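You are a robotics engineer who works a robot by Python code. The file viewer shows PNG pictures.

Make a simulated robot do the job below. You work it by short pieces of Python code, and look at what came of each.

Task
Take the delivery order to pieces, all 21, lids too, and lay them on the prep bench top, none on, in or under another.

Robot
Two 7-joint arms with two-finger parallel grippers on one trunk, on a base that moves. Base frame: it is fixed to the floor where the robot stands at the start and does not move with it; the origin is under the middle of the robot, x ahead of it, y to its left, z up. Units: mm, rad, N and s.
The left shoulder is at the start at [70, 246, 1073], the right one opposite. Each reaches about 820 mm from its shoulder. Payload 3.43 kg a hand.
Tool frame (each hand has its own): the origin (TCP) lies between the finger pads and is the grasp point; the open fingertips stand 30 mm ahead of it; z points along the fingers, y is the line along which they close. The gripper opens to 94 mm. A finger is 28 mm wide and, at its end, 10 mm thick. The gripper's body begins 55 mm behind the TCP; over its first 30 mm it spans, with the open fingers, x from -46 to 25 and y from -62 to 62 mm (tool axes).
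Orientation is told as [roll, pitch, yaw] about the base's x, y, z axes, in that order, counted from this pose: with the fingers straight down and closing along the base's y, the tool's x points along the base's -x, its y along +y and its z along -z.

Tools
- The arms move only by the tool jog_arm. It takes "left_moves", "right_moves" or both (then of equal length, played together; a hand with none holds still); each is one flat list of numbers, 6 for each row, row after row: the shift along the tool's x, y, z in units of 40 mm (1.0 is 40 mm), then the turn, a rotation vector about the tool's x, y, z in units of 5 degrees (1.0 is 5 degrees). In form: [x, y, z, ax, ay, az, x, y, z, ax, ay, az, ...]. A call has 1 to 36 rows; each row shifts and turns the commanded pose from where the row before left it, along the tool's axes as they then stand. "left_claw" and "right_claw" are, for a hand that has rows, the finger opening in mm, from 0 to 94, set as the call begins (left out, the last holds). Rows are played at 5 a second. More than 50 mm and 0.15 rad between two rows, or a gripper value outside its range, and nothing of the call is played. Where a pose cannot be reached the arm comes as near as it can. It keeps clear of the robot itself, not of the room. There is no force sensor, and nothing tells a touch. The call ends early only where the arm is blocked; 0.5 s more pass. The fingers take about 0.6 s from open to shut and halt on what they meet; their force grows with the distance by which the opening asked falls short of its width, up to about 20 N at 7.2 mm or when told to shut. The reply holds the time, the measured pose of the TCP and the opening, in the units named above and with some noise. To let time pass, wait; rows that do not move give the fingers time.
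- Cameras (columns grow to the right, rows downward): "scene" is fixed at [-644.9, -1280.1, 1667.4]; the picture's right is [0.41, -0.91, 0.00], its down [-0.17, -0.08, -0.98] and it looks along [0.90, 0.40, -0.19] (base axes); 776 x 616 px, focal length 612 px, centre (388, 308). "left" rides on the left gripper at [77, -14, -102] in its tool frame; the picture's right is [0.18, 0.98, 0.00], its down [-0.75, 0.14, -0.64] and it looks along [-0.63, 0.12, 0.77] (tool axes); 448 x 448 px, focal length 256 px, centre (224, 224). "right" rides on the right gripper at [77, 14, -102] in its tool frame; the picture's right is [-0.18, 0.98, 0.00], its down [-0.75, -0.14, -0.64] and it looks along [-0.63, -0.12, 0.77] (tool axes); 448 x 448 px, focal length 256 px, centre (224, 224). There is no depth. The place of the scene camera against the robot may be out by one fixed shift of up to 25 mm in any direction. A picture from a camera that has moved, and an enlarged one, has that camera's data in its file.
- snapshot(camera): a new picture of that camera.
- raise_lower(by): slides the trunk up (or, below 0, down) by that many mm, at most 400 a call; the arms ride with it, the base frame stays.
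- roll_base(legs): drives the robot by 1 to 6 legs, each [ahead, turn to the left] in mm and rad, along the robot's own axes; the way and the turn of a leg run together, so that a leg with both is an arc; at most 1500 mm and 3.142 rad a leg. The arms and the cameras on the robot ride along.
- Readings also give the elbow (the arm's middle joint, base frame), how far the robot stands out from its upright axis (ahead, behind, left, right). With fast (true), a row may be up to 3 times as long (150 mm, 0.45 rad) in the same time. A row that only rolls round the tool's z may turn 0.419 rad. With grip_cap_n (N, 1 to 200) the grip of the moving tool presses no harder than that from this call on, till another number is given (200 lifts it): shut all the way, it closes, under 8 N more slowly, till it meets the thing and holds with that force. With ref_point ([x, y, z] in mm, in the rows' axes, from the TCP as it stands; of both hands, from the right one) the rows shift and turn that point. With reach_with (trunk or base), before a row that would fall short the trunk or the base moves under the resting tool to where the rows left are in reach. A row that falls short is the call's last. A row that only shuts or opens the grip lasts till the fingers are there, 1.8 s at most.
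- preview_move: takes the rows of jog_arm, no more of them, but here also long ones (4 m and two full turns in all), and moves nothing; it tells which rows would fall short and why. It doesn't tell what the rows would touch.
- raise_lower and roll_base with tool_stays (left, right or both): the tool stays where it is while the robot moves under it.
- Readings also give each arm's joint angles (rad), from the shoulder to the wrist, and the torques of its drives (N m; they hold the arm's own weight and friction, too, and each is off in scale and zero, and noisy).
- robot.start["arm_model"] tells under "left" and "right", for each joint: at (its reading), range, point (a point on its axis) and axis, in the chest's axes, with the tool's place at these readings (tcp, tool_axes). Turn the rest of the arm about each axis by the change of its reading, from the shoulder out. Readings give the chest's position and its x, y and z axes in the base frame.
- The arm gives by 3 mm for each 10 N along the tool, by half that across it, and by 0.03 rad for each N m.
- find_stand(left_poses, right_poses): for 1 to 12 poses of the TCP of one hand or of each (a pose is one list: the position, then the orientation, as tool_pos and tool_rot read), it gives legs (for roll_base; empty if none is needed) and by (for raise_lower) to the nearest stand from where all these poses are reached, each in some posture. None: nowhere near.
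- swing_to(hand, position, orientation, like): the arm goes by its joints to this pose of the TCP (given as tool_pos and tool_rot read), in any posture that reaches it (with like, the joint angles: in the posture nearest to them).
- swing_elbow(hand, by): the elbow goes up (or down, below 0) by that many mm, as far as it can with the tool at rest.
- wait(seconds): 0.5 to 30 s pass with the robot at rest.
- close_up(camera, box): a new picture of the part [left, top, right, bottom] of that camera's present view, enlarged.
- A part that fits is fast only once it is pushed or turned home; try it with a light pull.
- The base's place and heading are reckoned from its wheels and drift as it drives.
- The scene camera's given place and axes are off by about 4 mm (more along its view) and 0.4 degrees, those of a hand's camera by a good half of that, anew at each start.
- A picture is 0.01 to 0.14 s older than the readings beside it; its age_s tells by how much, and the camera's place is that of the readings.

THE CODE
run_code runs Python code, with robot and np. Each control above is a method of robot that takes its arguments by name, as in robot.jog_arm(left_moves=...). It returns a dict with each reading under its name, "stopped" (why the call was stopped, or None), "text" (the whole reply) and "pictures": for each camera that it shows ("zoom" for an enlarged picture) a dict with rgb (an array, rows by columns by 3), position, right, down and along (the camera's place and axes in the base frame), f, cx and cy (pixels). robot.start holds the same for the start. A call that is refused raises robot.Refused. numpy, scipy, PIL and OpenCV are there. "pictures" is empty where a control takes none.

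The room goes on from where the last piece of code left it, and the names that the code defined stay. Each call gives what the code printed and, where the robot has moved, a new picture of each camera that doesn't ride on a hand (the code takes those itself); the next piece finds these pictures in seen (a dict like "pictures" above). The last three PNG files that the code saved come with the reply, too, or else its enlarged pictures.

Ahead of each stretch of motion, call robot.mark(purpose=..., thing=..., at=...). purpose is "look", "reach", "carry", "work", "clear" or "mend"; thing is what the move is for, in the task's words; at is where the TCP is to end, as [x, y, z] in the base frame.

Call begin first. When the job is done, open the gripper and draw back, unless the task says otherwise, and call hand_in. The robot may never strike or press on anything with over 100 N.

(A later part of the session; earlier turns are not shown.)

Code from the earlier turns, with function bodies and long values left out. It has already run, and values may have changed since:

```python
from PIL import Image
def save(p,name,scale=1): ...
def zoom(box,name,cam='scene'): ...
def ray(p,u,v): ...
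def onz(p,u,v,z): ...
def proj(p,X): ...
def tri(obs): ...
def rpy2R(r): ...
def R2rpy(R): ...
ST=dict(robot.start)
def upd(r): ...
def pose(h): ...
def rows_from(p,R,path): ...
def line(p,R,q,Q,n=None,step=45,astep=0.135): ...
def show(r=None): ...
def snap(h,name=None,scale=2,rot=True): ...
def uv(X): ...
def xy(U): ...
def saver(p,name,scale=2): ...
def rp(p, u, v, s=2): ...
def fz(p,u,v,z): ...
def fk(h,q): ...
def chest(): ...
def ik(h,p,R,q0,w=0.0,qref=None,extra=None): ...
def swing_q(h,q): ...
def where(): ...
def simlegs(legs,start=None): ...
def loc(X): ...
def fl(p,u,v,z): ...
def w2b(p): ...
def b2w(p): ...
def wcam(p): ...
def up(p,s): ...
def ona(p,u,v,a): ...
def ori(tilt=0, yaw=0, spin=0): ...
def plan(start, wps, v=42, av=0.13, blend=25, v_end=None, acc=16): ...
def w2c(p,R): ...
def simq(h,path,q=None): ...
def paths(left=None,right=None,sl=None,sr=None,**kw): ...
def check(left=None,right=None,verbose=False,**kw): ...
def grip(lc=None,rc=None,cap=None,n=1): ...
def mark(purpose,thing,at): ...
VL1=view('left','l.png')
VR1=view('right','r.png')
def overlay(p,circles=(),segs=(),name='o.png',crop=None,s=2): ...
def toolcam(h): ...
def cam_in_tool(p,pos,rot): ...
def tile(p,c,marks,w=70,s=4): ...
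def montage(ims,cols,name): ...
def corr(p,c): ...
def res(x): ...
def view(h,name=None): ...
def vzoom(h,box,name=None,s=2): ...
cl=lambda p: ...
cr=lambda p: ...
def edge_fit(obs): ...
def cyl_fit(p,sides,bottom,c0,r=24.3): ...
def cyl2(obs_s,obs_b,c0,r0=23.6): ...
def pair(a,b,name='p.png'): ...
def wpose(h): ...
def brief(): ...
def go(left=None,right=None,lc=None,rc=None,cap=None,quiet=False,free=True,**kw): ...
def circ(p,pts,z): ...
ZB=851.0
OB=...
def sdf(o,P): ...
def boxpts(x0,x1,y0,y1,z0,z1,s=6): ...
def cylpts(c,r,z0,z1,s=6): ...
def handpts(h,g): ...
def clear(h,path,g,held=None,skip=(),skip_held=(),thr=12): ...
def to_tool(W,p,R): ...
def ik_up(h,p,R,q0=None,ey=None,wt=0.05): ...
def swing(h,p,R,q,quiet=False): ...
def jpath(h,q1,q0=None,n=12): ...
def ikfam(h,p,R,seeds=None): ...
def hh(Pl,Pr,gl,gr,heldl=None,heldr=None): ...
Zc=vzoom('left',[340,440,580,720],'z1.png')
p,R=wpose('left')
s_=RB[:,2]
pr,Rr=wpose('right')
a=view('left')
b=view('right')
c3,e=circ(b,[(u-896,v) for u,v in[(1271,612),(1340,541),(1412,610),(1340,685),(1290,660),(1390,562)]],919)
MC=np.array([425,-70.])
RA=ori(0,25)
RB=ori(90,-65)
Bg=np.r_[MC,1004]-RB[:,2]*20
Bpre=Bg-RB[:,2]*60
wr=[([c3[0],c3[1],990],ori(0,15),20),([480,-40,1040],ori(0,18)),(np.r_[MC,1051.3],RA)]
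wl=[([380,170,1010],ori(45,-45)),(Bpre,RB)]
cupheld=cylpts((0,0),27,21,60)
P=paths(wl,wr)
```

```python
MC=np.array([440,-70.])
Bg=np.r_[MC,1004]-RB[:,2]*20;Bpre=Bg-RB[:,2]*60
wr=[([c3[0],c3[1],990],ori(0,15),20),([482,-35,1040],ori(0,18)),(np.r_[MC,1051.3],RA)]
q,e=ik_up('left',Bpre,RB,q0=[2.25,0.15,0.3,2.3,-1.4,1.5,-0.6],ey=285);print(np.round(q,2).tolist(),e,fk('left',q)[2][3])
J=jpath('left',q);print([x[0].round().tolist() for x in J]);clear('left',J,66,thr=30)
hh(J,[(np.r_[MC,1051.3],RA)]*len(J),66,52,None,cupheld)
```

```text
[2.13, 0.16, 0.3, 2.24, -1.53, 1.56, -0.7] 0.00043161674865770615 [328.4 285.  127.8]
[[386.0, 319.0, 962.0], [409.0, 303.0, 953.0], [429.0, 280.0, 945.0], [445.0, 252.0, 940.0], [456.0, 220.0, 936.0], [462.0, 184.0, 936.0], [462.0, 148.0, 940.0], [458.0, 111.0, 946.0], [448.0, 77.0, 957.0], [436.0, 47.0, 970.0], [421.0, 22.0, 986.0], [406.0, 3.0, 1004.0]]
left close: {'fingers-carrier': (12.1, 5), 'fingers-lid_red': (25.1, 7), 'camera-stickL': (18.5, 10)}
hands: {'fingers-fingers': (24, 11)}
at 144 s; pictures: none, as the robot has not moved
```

```python
cands=[]
for via in ([470,200,1030],[480,130,1030],[450,150,1020]):
  for t,y in((20,-20),(35,-15),(50,-20),(35,-40),(60,-30)):
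    wl=[(via,ori(t,y)),(Bpre,RB)]
    s=simq('left',paths(wl,blend=40)['left'])
    print(via,t,y,len(s),round(max(x[1] for x in s),1),round(max(x[2][1] for x in s)),np.round(s[-1][0],2).tolist())
```

```text
[470, 200, 1030] 20 -20 17 0.0 419 [1.9, 0.63, 0.56, 2.24, -1.55, 1.05, -0.71]
[470, 200, 1030] 35 -15 16 0.0 378 [2.0, 0.47, 0.45, 2.24, -1.54, 1.23, -0.71]
[470, 200, 1030] 50 -20 17 1.3 381 [2.01, 0.45, 0.43, 2.24, -1.54, 1.26, -0.71]
[470, 200, 1030] 35 -40 16 0.0 468 [1.77, 0.76, 0.7, 2.24, -1.56, 0.88, -0.72]
[470, 200, 1030] 60 -30 16 0.0 441 [1.93, 0.59, 0.53, 2.24, -1.55, 1.09, -0.71]
[480, 130, 1030] 20 -20 19 0.0 382 [1.97, 0.53, 0.49, 2.24, -1.55, 1.16, -0.71]
[480, 130, 1030] 35 -15 17 0.0 323 [2.08, 0.3, 0.36, 2.24, -1.53, 1.42, -0.7]
[480, 130, 1030] 50 -20 17 0.0 311 [2.1, 0.24, 0.33, 2.24, -1.53, 1.49, -0.7]
[480, 130, 1030] 35 -40 16 0.0 426 [1.86, 0.68, 0.61, 2.24, -1.55, 0.98, -0.71]
[480, 130, 1030] 60 -30 16 0.0 358 [2.04, 0.4, 0.41, 2.24, -1.54, 1.31, -0.71]
[450, 150, 1020] 20 -20 18 0.0 382 [1.97, 0.52, 0.48, 2.24, -1.55, 1.18, -0.71]
[450, 150, 1020] 35 -15 17 2.1 322 [2.08, 0.3, 0.35, 2.24, -1.53, 1.42, -0.7]
[450, 150, 1020] 50 -20 17 9.4 312 [2.13, 0.17, 0.3, 2.24, -1.53, 1.56, -0.7]
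[450, 150, 1020] 35 -40 16 0.0 429 [1.86, 0.67, 0.6, 2.24, -1.55, 1.0, -0.71]
[450, 150, 1020] 60 -30 16 15.6 347 [2.06, 0.35, 0.38, 2.24, -1.54, 1.37, -0.7]
at 144 s; pictures: none, as the robot has not moved
```

```python
wl=[([478,140,1030],ori(45,-16)),(Bpre,RB)]
P=paths(wl,wr,blend=30);check(wl,wr,blend=30);hh(P['left'],P['right'],66,52,None,cupheld);clear('left',P['left'],66,thr=20);clear('right',P['right'],52,cupheld)
assert max(x[2][1] for x in simq('left',P['left']))<360
mark('carry','the middle sauce cup',np.r_[MC,1051])
go(wl,wr,blend=30)
a=view('left');b=view('right');pair(a,b)
Zc=vzoom('left',[350,480,540,670])
overlay(Zc,[(*MC,1021.3,26.8),(*MC,1029.5,26.8,(255,255,0)),(*MC,992.3,18.5,(255,0,0))],s=1,name='z1.png')
```

```text
left 17 rows; err 0.0 elbow out 309 q end [2.11, 0.23, 0.32, 2.24, -1.53, 1.5, -0.7]
right 17 rows; err 0.0 elbow out 241 q end [2.66, 0.03, 0.54, 1.9, -0.09, -1.01, 0.54]
every row is in reach
hands: {'fingers-fingers': (22, 14)}
left close: {}
right close: {'held-carrier': (-15.3, 0), 'held-lid_green': (7.5, 2)}
left [ 406.5    4.3 1003.8] off [ 0.3  1.8 -0.2] tilt 89.8 gap 66.4 elbow [ 329.  300. 1313.] q [2.11, 0.22, 0.32, 2.25, -1.52, 1.5, -0.7]
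right [ 438.3  -70.4 1052.2] off [-1.7 -0.4  0.9] tilt 0.2 gap 51.1 elbow [ 226. -244. 1436.] q [2.66, 0.04, 0.54, 1.9, -0.09, -1.01, 0.55]
t 147.9 stopped None out [500.0, 272.0, 364.0, 312.0] chest z 1193.9
at 148 s; pictures: scene, p.png, z1.png
```

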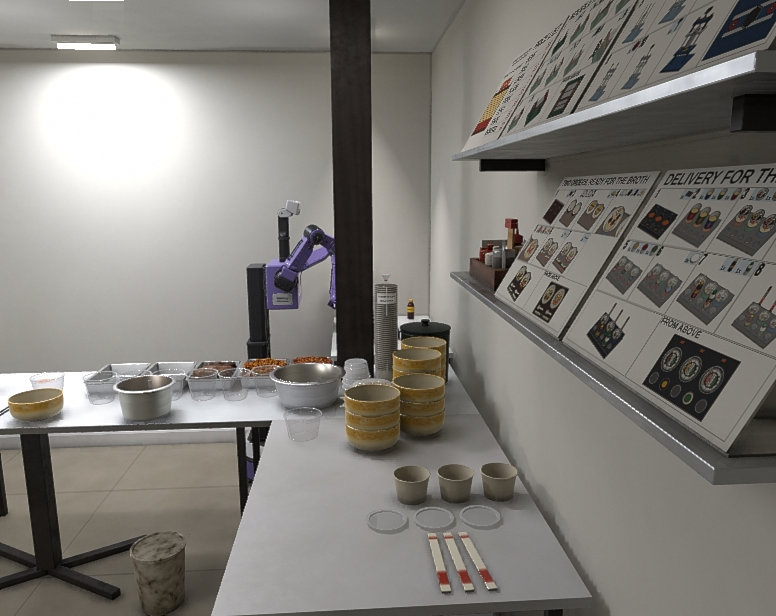

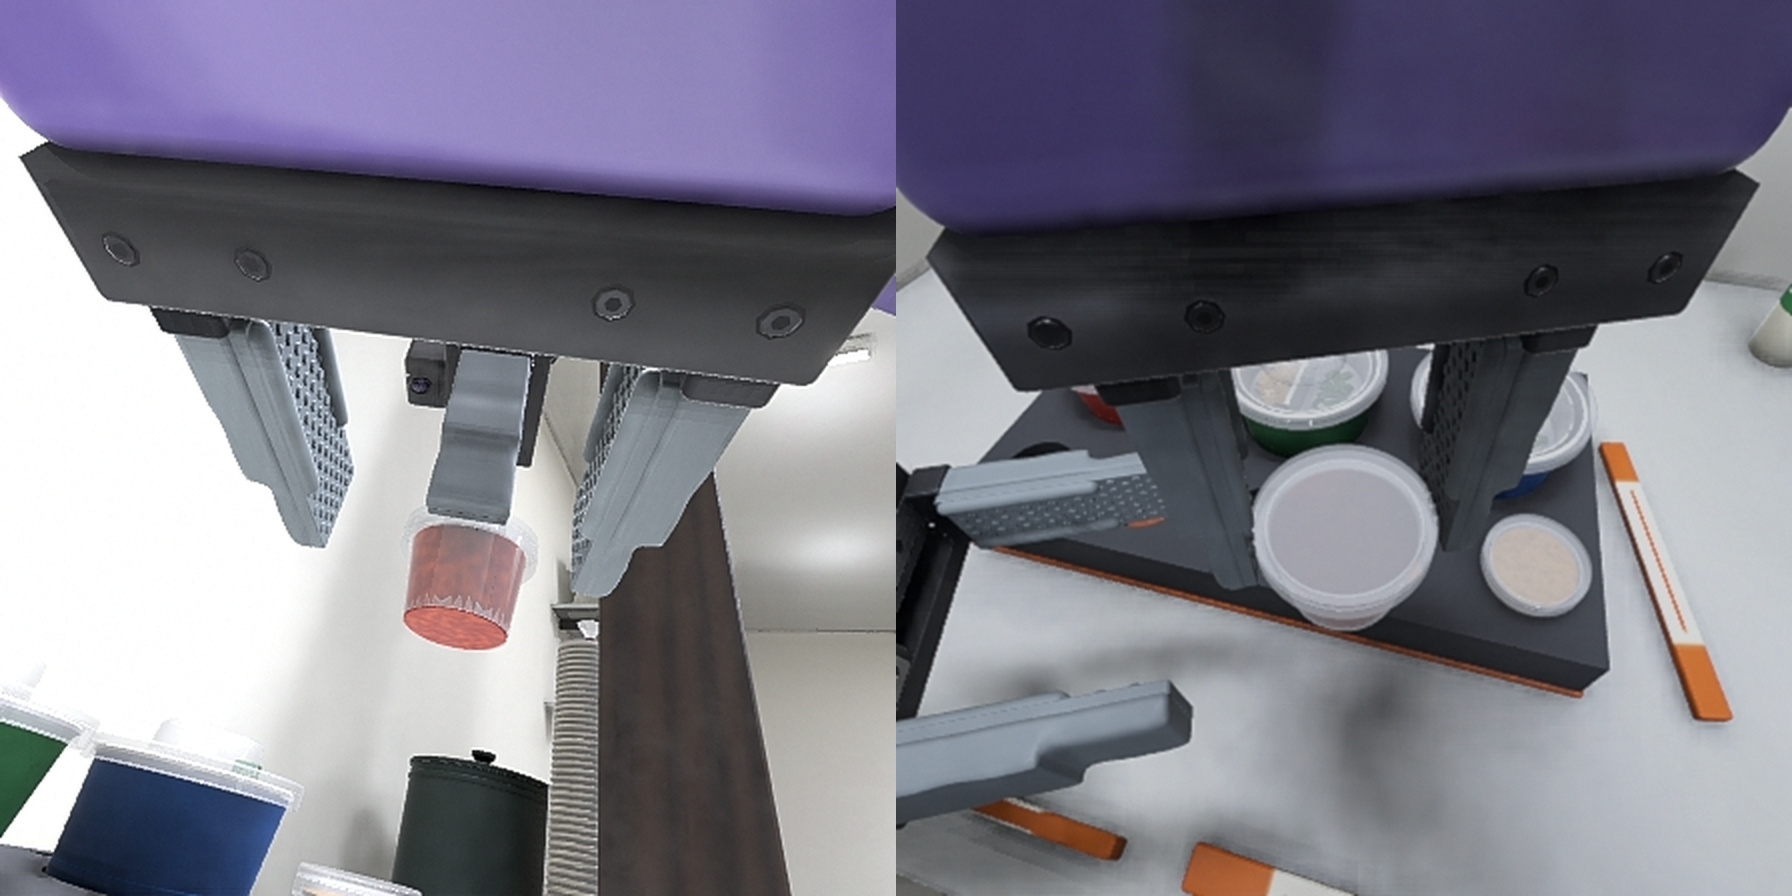

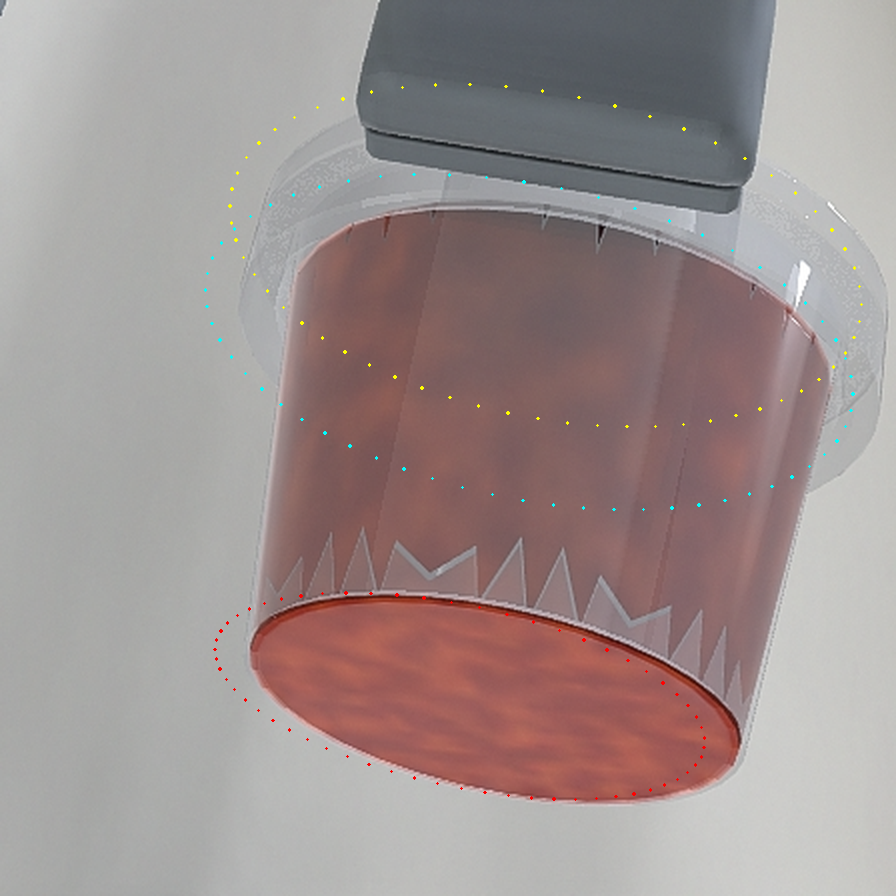

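```python
Bg=np.r_[MC+[-2.2,-1.0],1003.3]-RB[:,2]*20
mark('reach','the middle sauce cup (to hold it)',Bg)
go([(Bg,RB,20)],quiet=True)
grip(lc=0)
mark('work','the middle sauce cup lid (pull it off)',np.r_[MC,1068])
p,R=wpose('right')
go(None,[(p+[0,0,16],R,4)],v_end=4,free=False)
a=view('left');b=view('right')
def pair(a,b,name='p.png',top=280): Image.fromarray(np.hstack([a['rgb'][top:],b['rgb'][top:]])).save(name)
pair(a,b)
```

```text
gaps 42.0 51.1 None
left [ 430.9  -53.2 1002.4] off [ 1.2 -0.3 -0.8] tilt 89.8 gap 42.0 elbow [ 340.  258. 1306.] q [2.06, 0.09, 0.44, 2.11, -1.35, 1.43, -0.65]
right [ 439.3  -70.9 1068.9] off [-0.2 -0.8  1.3] tilt 0.3 gap 51.1 elbow [ 219. -243. 1443.] q [2.68, 0.05, 0.55, 1.89, -0.06, -1.06, 0.56]
t 151.5 stopped None out [500.0, 272.0, 327.0, 314.0] chest z 1193.9
at 151 s; pictures: scene, p.png
```

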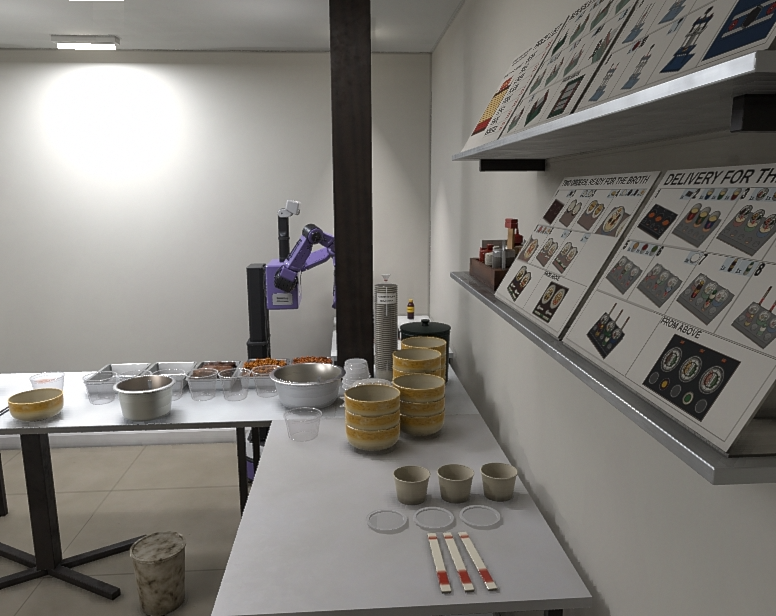

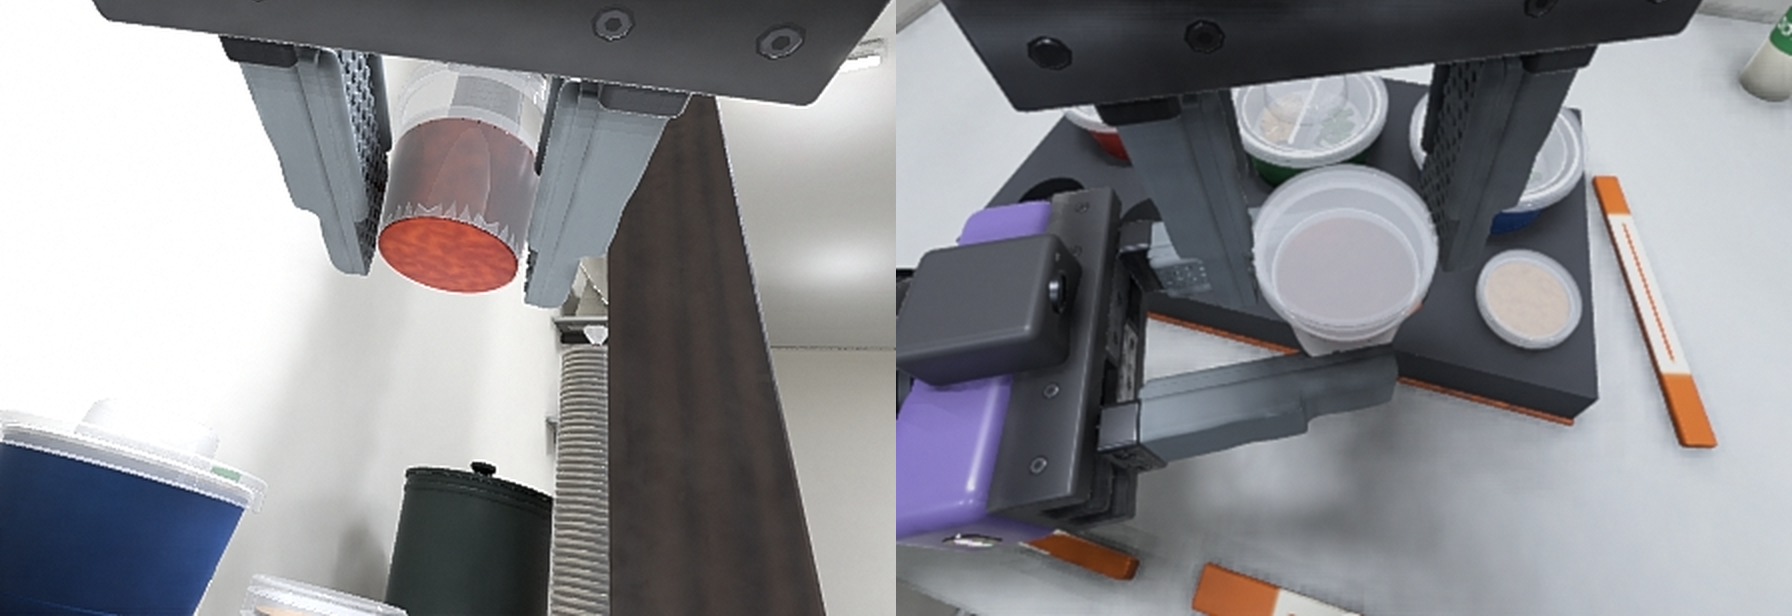

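```python
lidheld=cylpts((0,0),27,21,30)
def heldcup(): 
    p,R=wpose('left');return to_tool(cylpts(p+R[:,2]*20,23,992,1029),p,R)
wr=[([436,-95,1073],RA),([410,-185,1045],ori(0,8)),([408,-185,881.5],ori(0,0),35)]
P=paths(None,wr,blend=30)['right'];check(None,wr,blend=30);clear('right',P,66,lidheld);hh(None,P,42,66,heldcup(),lidheld)
mark('carry','the middle sauce cup lid',[408,-185,881.5])
go(None,wr,blend=30,v_end=5)
mark('clear','the middle sauce cup lid',[408,-185,960])
grip(rc=66)
OB['clid_M']=('cyl',408,-185,27.5,ZB,860)
b0=view('right')
cc=wpose('left')[0]+RB[:,2]*20
wr=[([410,-185,1040],ori(0,5)),([cc[0]-4,cc[1]-45,1085],RA),([cc[0],cc[1],1082],RA),([cc[0],cc[1],1070],RA,20)]
P=paths(None,wr,blend=25)['right'];hh(None,P,42,66,heldcup())
mark('reach','the middle sauce cup',[cc[0],cc[1],1044])
go(None,wr,blend=25,v_end=14)
b=view('right');pair(b0,b);print(cc)
```

```text
right 9 rows; err 0.0 elbow out 289 q end [2.37, -0.01, 0.18, 2.1, -0.3, -0.35, 0.6]
every row is in reach
right close: {'fingers-bench': (0.5, 8), 'held-bench': (0.5, 8)}
hands: {'fingers-fingers': (17, 1), 'held-fingers': (6, 1), 'fingers-body': (29, 5), 'held-body': (27, 5), 'fingers-held': (18, 1), 'held-held': (6, 1)}
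left [ 430.9  -53.2 1002.5] off [ 1.2 -0.3 -0.6] tilt 89.8 gap 42.0 elbow [ 340.  258. 1306.] q [2.06, 0.09, 0.44, 2.11, -1.35, 1.43, -0.65]
right [ 406.6 -187.2  881.7] off [-1.4 -2.2  0.2] tilt 0.1 gap 51.0 elbow [ 290. -236. 1384.] q [2.38, -0.01, 0.18, 2.1, -0.3, -0.36, 0.6]
t 154.0 stopped None out [472.0, 272.0, 327.0, 309.0] chest z 1193.5
gaps 42.0 66.3 None
hands: {'fingers-fingers': (22, 9), 'body-fingers': (28, 9), 'held-fingers': (15, 9), 'fingers-body': (30, 1), 'held-body': (28, 2)}
left [ 430.8  -53.3 1002.5] off [ 1.2 -0.3 -0.6] tilt 89.8 gap 42.0 elbow [ 340.  258. 1306.] q [2.06, 0.09, 0.44, 2.11, -1.35, 1.43, -0.65]
right [ 438.3  -70.6 1068.3] off [ 0.1  0.5 -1.7] tilt 0.1 gap 66.3 elbow [ 217. -245. 1445.] q [2.7, 0.05, 0.55, 1.9, -0.06, -1.05, 0.55]
t 157.2 stopped None out [498.0, 272.0, 327.0, 313.0] chest z 1193.6
[ 438.1  -71.1 1003.1]
at 157 s; pictures: scene, p.png
```

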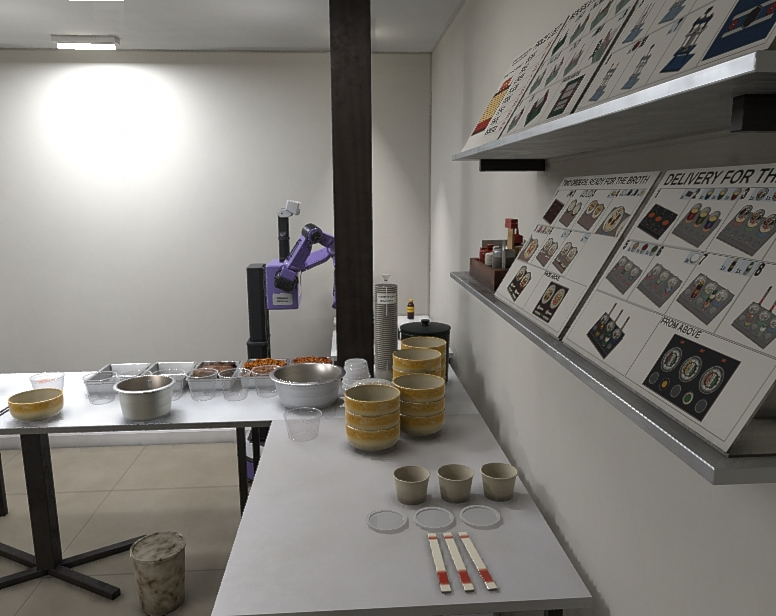

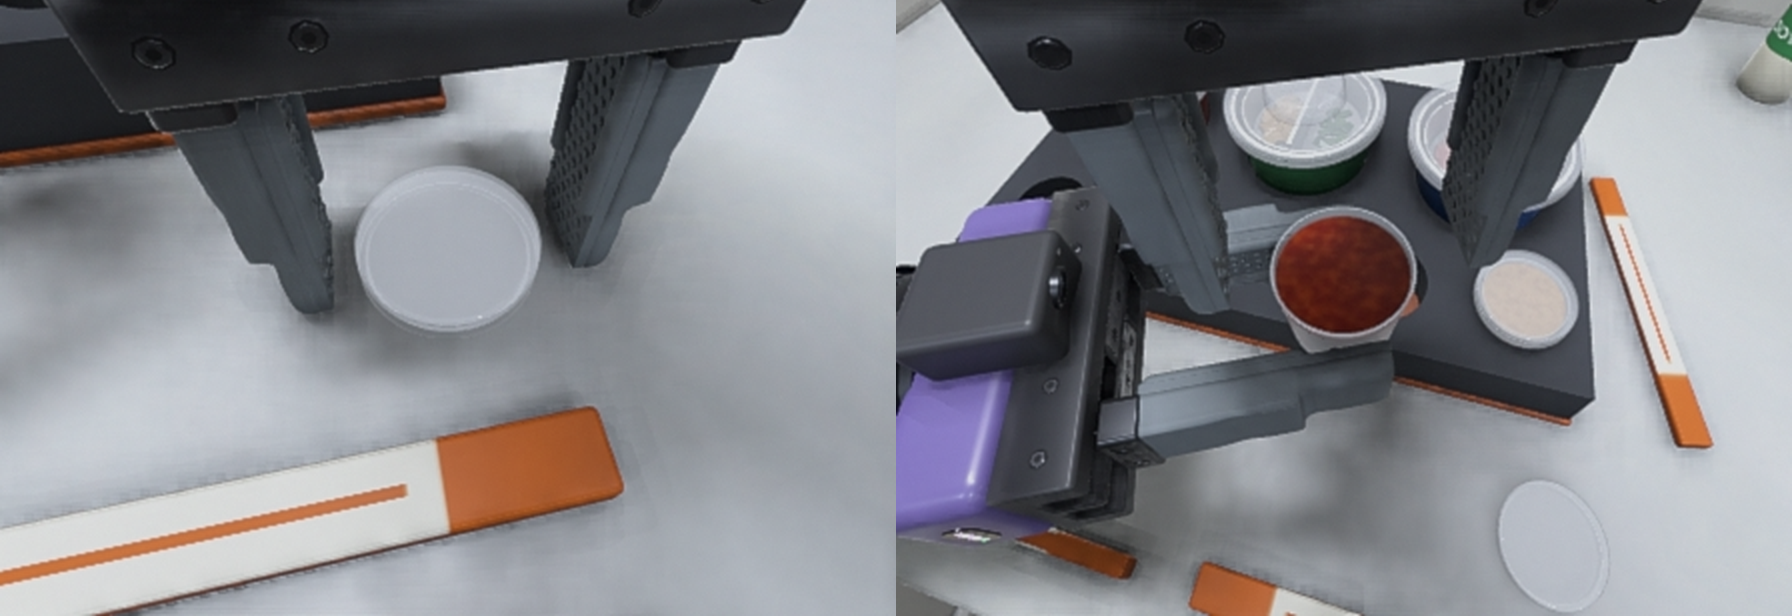

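```python
c3,e=circ(b,[(u-896,v+280) for u,v in[(1270,272),(1343,206),(1417,268),(1343,338),(1292,318),(1396,316),(1293,225),(1393,222)]],1027.5);print(c3,e)
cR,e=circ(b,[(u-896,v+280) for u,v in[(1474,297),(1522,252),(1578,303),(1530,350),(1492,335),(1562,270)]],919);print(cR,e)
go(None,[([c3[0],c3[1],1043.5],RA,15)],quiet=True)
grip(rc=0);grip(lc=66)
assert 42<ST['right_finger_gap']<48
p,R=wpose('right');s_=RB[:,2];cupheld=cylpts((0,0),23,15,52)
wr=[(p+s_*45+[0,0,8],RA,25),([385,-250,1020],ori(0,8)),([362,-275,960],ori(0,0)),([362,-275,902],ori(0,0),22)]
P=paths(None,wr,blend=25)['right'];check(None,wr,blend=25);clear('right',P,66,cupheld);hh(None,P,66,45,None,cupheld)
mark('carry','the middle sauce cup',[362,-275,902])
go(None,wr,blend=25,v_end=5)
mark('clear','the middle sauce cup',[362,-275,980])
grip(rc=68)
OB['cup_M']=('cyl',362,-275,23,ZB,888)
b=view('right','r.png')
wr=[([365,-275,965],ori(0,0),28),([470,-190,1000],ori(0,20)),([cR[0],cR[1],985],RA),([cR[0],cR[1],941.3],RA,20)]
P=paths(None,wr,blend=25)['right'];check(None,wr,blend=25);clear('right',P,68);hh(None,P,66,68)
```

```text
[437.5 -68.8  23.2] 0.3
[ 502.1 -151.    28.2] 1.2
gaps 42.0 44.0 None
gaps 66.4 44.0 None
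right 11 rows; err 0.0 elbow out 319 q end [2.53, 0.18, -0.05, 2.3, -0.45, -0.29, 0.43]
every row is in reach
right close: {'held-bench': (-1.0, 10)}
hands: {'fingers-fingers': (16, 1), 'fingers-held': (10, 0)}
left [ 429.7  -52.9 1002.9] off [ 0.   0.1 -0.2] tilt 90.0 gap 66.4 elbow [ 339.  262. 1309.] q [2.06, 0.1, 0.44, 2.11, -1.35, 1.43, -0.65]
right [ 361.7 -275.1  901.4] off [-0.3 -0.1 -0.6] tilt 0.4 gap 44.0 elbow [ 253. -300. 1408.] q [2.53, 0.19, -0.05, 2.3, -0.47, -0.28, 0.45]
t 162.6 stopped None out [482.0, 272.0, 328.0, 357.0] chest z 1192.5
gaps 66.4 68.0 None
right 11 rows; err 0.0 elbow out 316 q end [2.33, 0.1, 0.34, 1.75, -0.29, -0.8, 0.34]
every row is in reach
right close: {'fingers-cup_R': (6.4, 10), 'fingers-clid_R': (2.4, 10), 'fingers-cup_M': (11.0, 0)}
hands: {'fingers-body': (28, 10)}
at 163 s; pictures: scene, r.png
```

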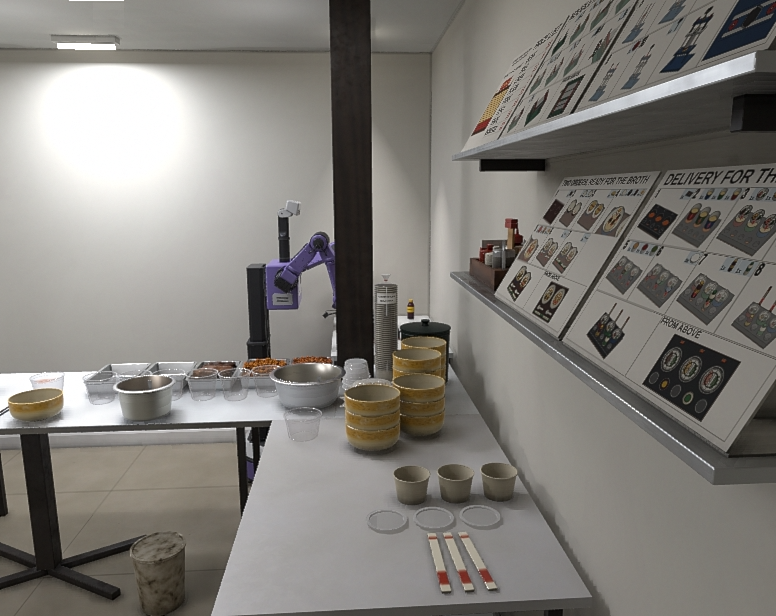

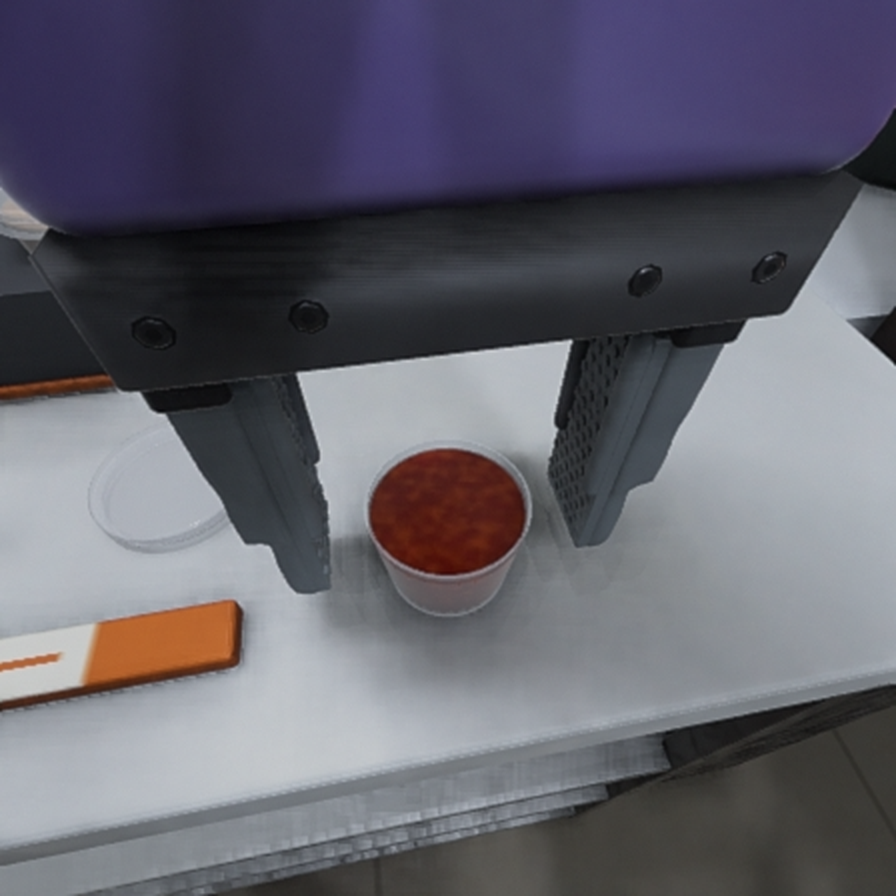

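```python
cR=np.array([504.5,-152.3])
wr=[([365,-275,965],ori(0,0),28),([470,-190,1000],ori(0,20)),([cR[0],cR[1],975],RA)]
mark('reach','the right sauce cup lid',[*cR,941.3])
go(None,wr,blend=25,v_end=14,rc=72)
b=view('right','r.png')
```

```text
left [ 430.2  -53.3 1002.7] off [ 0.5 -0.3 -0.4] tilt 89.9 gap 66.4 elbow [ 339.  262. 1309.] q [2.06, 0.1, 0.44, 2.11, -1.35, 1.43, -0.65]
right [ 505.2 -152.2  976.1] off [0.7 0.1 1.1] tilt 0.2 gap 72.1 elbow [ 284. -276. 1383.] q [2.4, 0.14, 0.37, 1.75, -0.27, -0.91, 0.37]
t 165.5 stopped None out [566.0, 272.0, 327.0, 339.0] chest z 1193.2
at 166 s; pictures: scene, r.png
```

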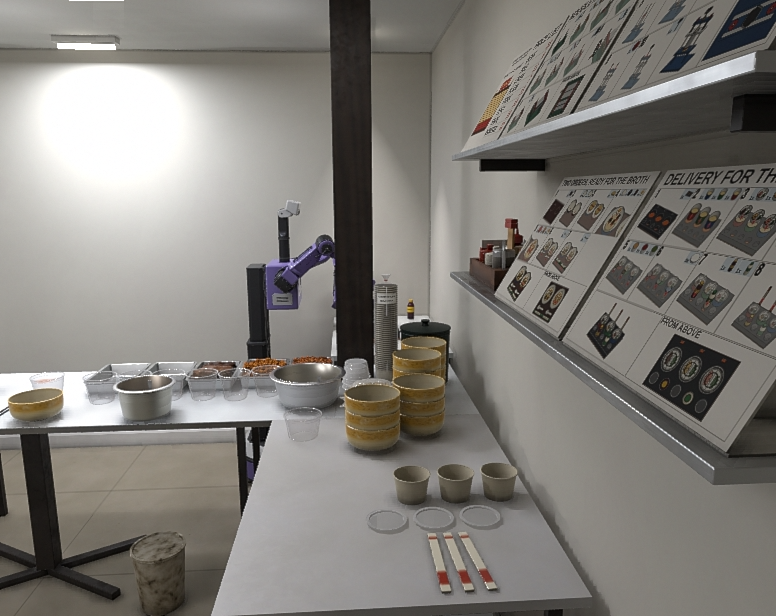

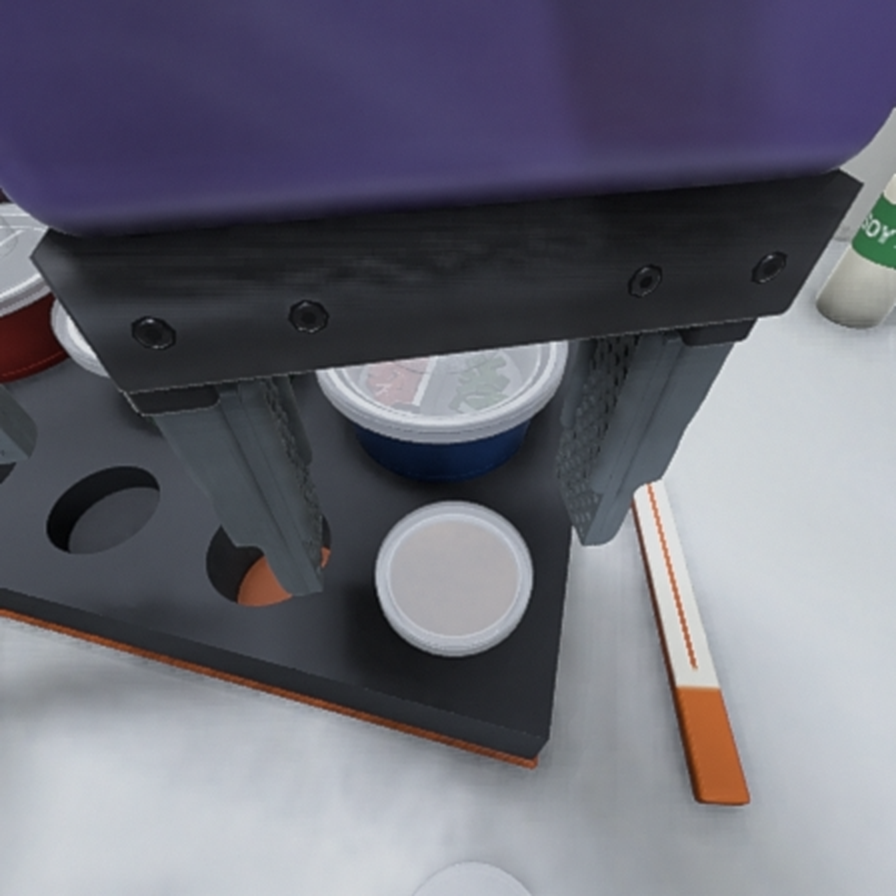

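```python
c3,e=circ(b,[(375,578),(455,501),(533,577),(454,655),(398,632),(510,632),(399,523),(510,523)],919);print(c3,e)
go(None,[([c3[0],c3[1],941.3],RA,20)],v_end=6,quiet=True)
grip(rc=0)
OB.pop('cup_R');OB.pop('clid_R')
cupheld=cylpts((0,0),27,21,60);cc=wpose('left')[0]+RB[:,2]*20
wr=[([c3[0],c3[1],990],RA,22),(np.r_[(cc+s_*60)[:2],1051.3],RA),(np.r_[cc[:2],1051.3],RA,20)]
P=paths(None,wr,blend=18)['right'];clear('right',P,52,cupheld);hh(None,P,66,52,None,cupheld)
mark('carry','the right sauce cup',np.r_[cc[:2],1051])
go(None,wr,blend=18)
a=view('left');b=view('right');pair(a,b)
Zc=vzoom('left',[330,340,590,600])
overlay(Zc,[(*cc[:2],1021.3,26.8),(*cc[:2],992.3,18.5,(255,0,0))],s=1,name='z1.png')
```

```text
[ 505.5 -154.7   27.3] 0.8
gaps 66.4 51.8 None
right close: {'held-carrier': (-11.2, 0), 'held-lid_blue': (11.5, 1)}
hands: {'fingers-fingers': (19, 8), 'fingers-held': (6, 8)}
left [ 430.2  -53.2 1002.6] off [ 0.6 -0.2 -0.5] tilt 89.9 gap 66.4 elbow [ 339.  262. 1309.] q [2.06, 0.1, 0.44, 2.11, -1.36, 1.43, -0.65]
right [ 438.   -70.1 1049.7] off [-0.1  1.  -1.6] tilt 0.1 gap 51.8 elbow [ 228. -241. 1439.] q [2.65, 0.04, 0.55, 1.91, -0.11, -1.0, 0.56]
t 170.0 stopped None out [499.0, 272.0, 327.0, 313.0] chest z 1193.7
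at 170 s; pictures: scene, p.png, z1.png
```

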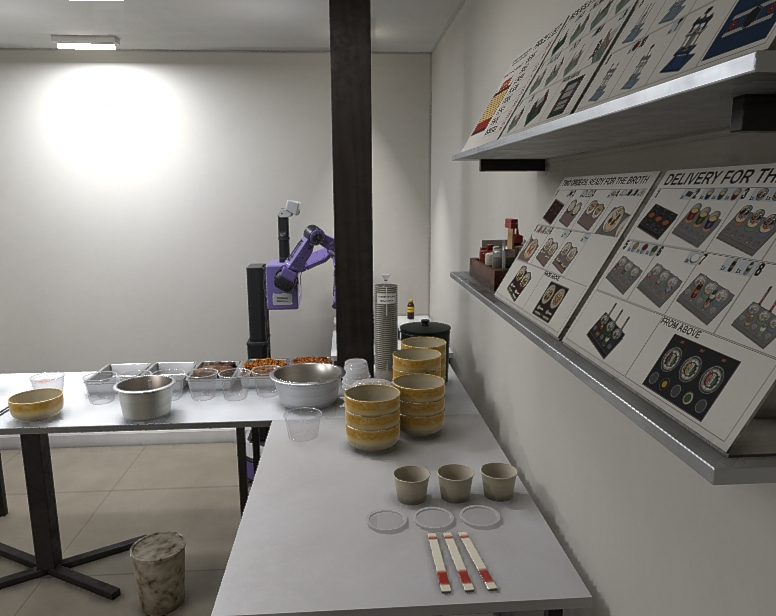

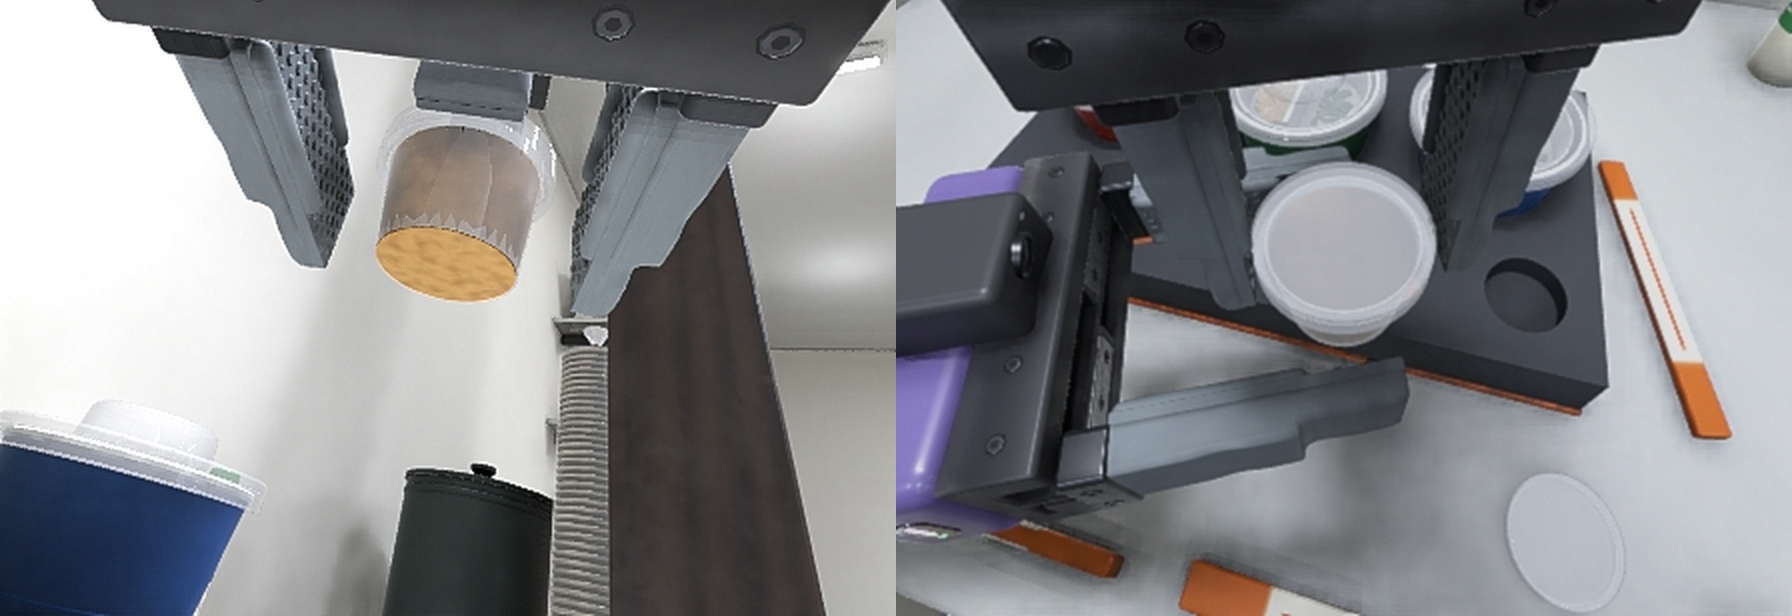

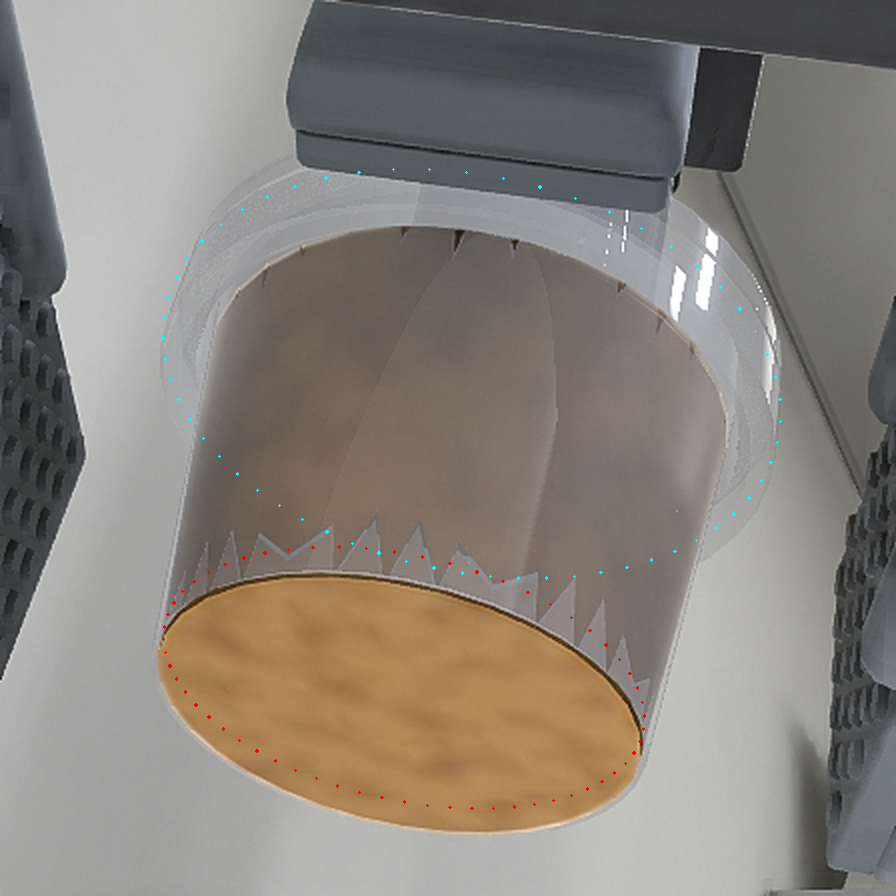

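```python
mark('work','the right sauce cup lid (pull it off)',np.r_[cc[:2],1068])
grip(lc=0)
assert ST['left_finger_gap']<46
p,R=wpose('right')
go(None,[(p+[0,0,17],R,4)],v_end=4,free=False)
a=view('left');b=view('right');pair(a,b)
wr=[(p+[-3,-25,23],RA),([425,-255,1045],ori(0,8)),([428,-264,881.8],ori(0,0),35)]
P=paths(None,wr,blend=30)['right'];check(None,wr,blend=30);clear('right',P,64,lidheld);hh(None,P,42,64,heldcup(),lidheld)
```

```text
gaps 42.5 51.8 None
left [ 428.2  -52.9 1002.1] off [-1.5  0.1 -1. ] tilt 89.9 gap 42.5 elbow [ 338.  264. 1304.] q [2.06, 0.1, 0.44, 2.11, -1.36, 1.44, -0.65]
right [ 439.3  -69.6 1068.1] off [1.3 1.2 0.3] tilt 0.1 gap 51.8 elbow [ 224. -246. 1444.] q [2.68, 0.06, 0.56, 1.9, -0.08, -1.06, 0.56]
t 172.5 stopped None out [499.0, 272.0, 327.0, 315.0] chest z 1193.7
right 11 rows; err 0.0 elbow out 333 q end [2.36, 0.21, 0.05, 2.04, -0.43, -0.43, 0.5]
every row is in reach
right close: {'fingers-bench': (0.8, 10), 'fingers-clid_M': (9.7, 10), 'held-bench': (0.8, 10)}
hands: {'fingers-fingers': (22, 1), 'held-fingers': (10, 1), 'fingers-held': (22, 0), 'held-held': (11, 1)}
at 172 s; pictures: scene, p.png
```

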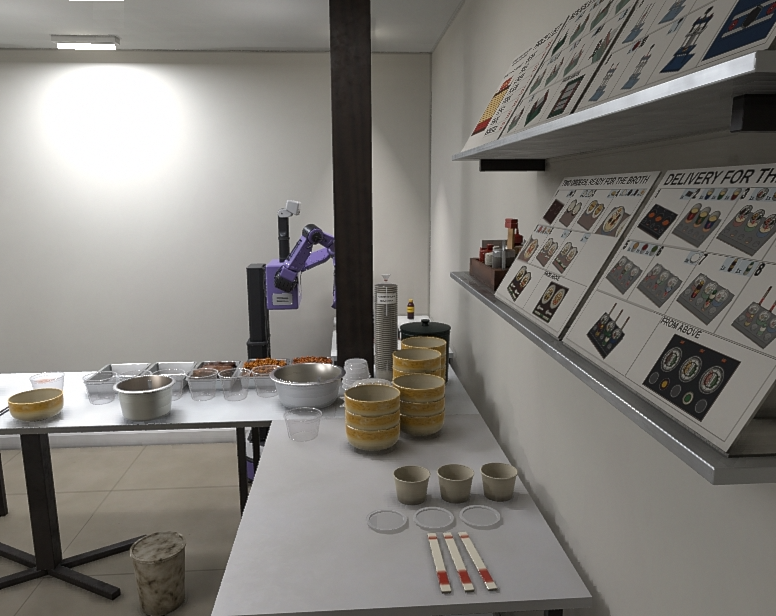

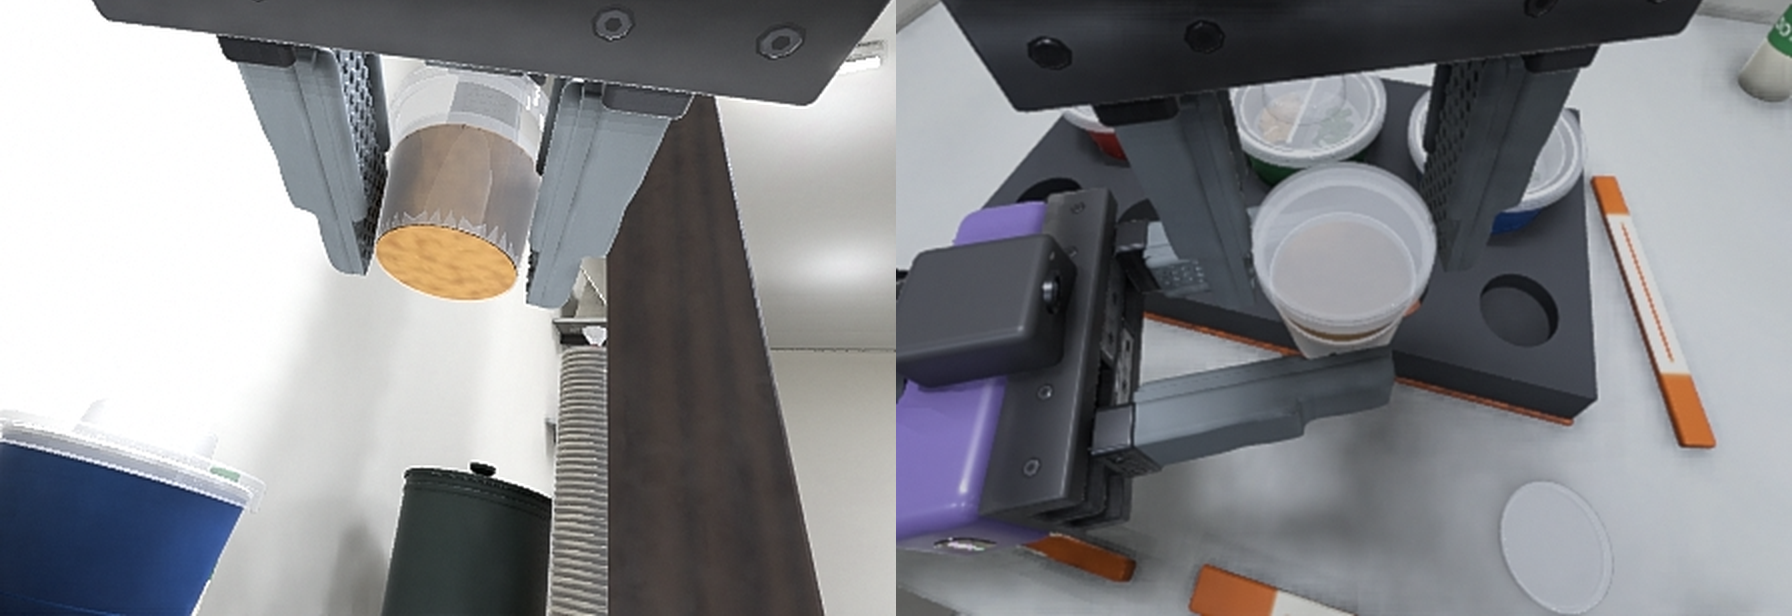

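```python
mark('carry','the right sauce cup lid',[428,-264,881.8])
go(None,wr,blend=30,v_end=5)
mark('clear','the right sauce cup lid',[428,-264,960])
grip(rc=64)
OB['clid_R']=('cyl',428,-264,27.5,ZB,860)
b0=view('right')
wr=[([428,-262,960],ori(0,0)),([425,-200,1060],ori(0,12)),([cc[0]-4,cc[1]-40,1086],RA),([cc[0],cc[1],1082],RA),([cc[0],cc[1],1070],RA,20)]
P=paths(None,wr,blend=25)['right'];hh(None,P,42,64,heldcup());clear('right',P,64)
mark('reach','the right sauce cup',[cc[0],cc[1],1042])
go(None,wr,blend=25,v_end=14)
b=view('right');pair(b0,b)
```

```text
left [ 428.2  -53.  1002.1] off [-1.5 -0.  -1. ] tilt 90.0 gap 42.5 elbow [ 338.  264. 1304.] q [2.06, 0.1, 0.44, 2.11, -1.36, 1.44, -0.65]
right [ 426.7 -263.3  882.1] off [-1.3  0.7  0.3] tilt 0.2 gap 51.8 elbow [ 289. -306. 1379.] q [2.37, 0.21, 0.05, 2.04, -0.44, -0.42, 0.51]
t 175.1 stopped None out [485.0, 272.0, 327.0, 364.0] chest z 1193.9
gaps 42.5 64.1 None
hands: {'fingers-fingers': (22, 9), 'body-fingers': (29, 9), 'held-fingers': (14, 9)}
right close: {'fingers-bench': (7.2, 0), 'fingers-clid_M': (9.6, 0), 'fingers-clid_R': (4.2, 0)}
left [ 428.3  -53.  1002.1] off [-1.3  0.  -1. ] tilt 89.9 gap 42.5 elbow [ 338.  264. 1304.] q [2.06, 0.1, 0.44, 2.11, -1.36, 1.44, -0.65]
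right [ 439.1  -72.4 1069. ] off [ 0.9 -1.3 -1. ] tilt 0.2 gap 64.1 elbow [ 223. -250. 1443.] q [2.68, 0.08, 0.56, 1.9, -0.09, -1.07, 0.58]
t 178.3 stopped None out [499.0, 272.0, 327.0, 320.0] chest z 1193.2
at 178 s; pictures: scene, p.png
```

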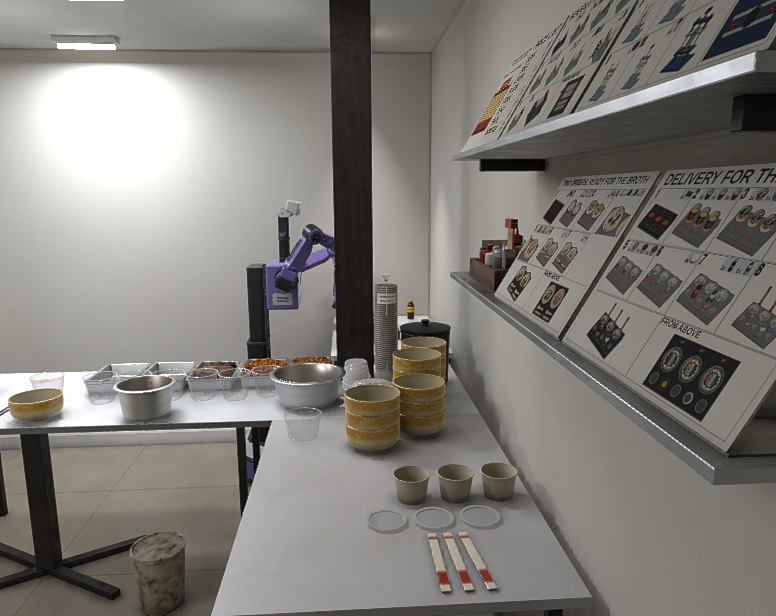

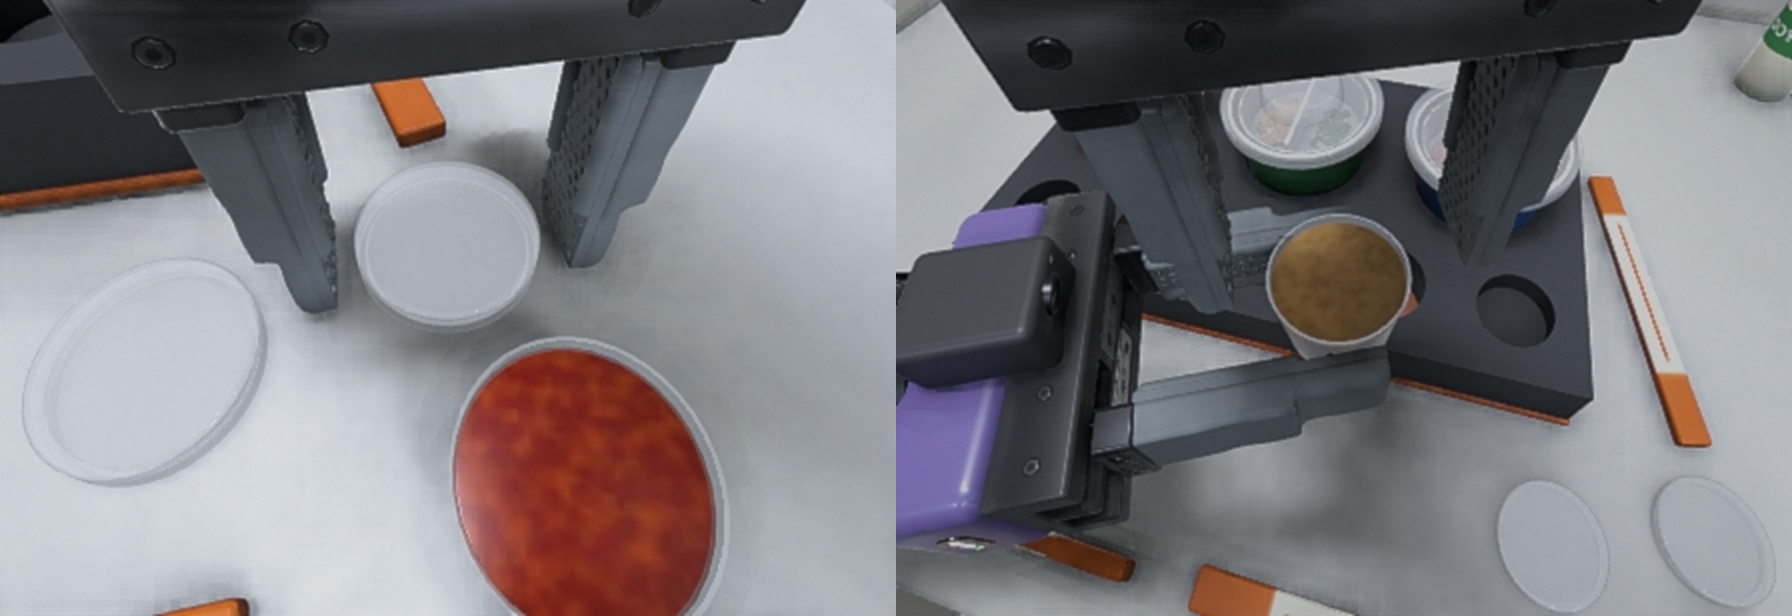

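```python
c3,e=circ(b,[(u-896,v+280) for u,v in[(1266,280),(1338,213),(1411,278),(1338,346),(1288,326),(1391,324),(1289,232),(1388,230)]],1025.5);print(c3,e)
go(None,[([c3[0],c3[1],1041.5],RA,15)],quiet=True)
grip(rc=0);grip(lc=66)
assert 42<ST['right_finger_gap']<48
p,R=wpose('right');cupheld=cylpts((0,0),23,15,52)
wr=[(p+s_*45+[0,0,8],RA,25),([425,-320,1020],ori(0,8)),([425,-347,960],ori(0,0)),([425,-347,902],ori(0,0),22)]
P=paths(None,wr,blend=25)['right'];check(None,wr,blend=25);clear('right',P,64,cupheld)
V=cl(VL1);c=(826,116.5)
V=cr(VR1)
def prof(V,pts,c):
    out=[]
    for u,v in pts:
        o,d=ray(V,u,v);dh=d[:2]/np.linalg.norm(d[:2]);t=(np.array(c)-o[:2])@dh/np.linalg.norm(d[:2]);X=o+d*t
        out.append((round(float(np.linalg.norm(X[:2]-c)),1),round(float(X[2]),1)))
    return out
a=view('left');Zc=vzoom('left',[0,596,300,896],'z1.png')
```

```text
[438.5 -69.7  23.1] 0.3
gaps 42.5 44.4 None
gaps 65.5 44.4 None
right 13 rows; err 0.0 elbow out 373 q end [2.47, 0.43, -0.09, 2.02, -0.51, -0.54, 0.37]
every row is in reach
right close: {'held-bench': (-1.0, 12)}
at 181 s; pictures: scene, z1.png
```

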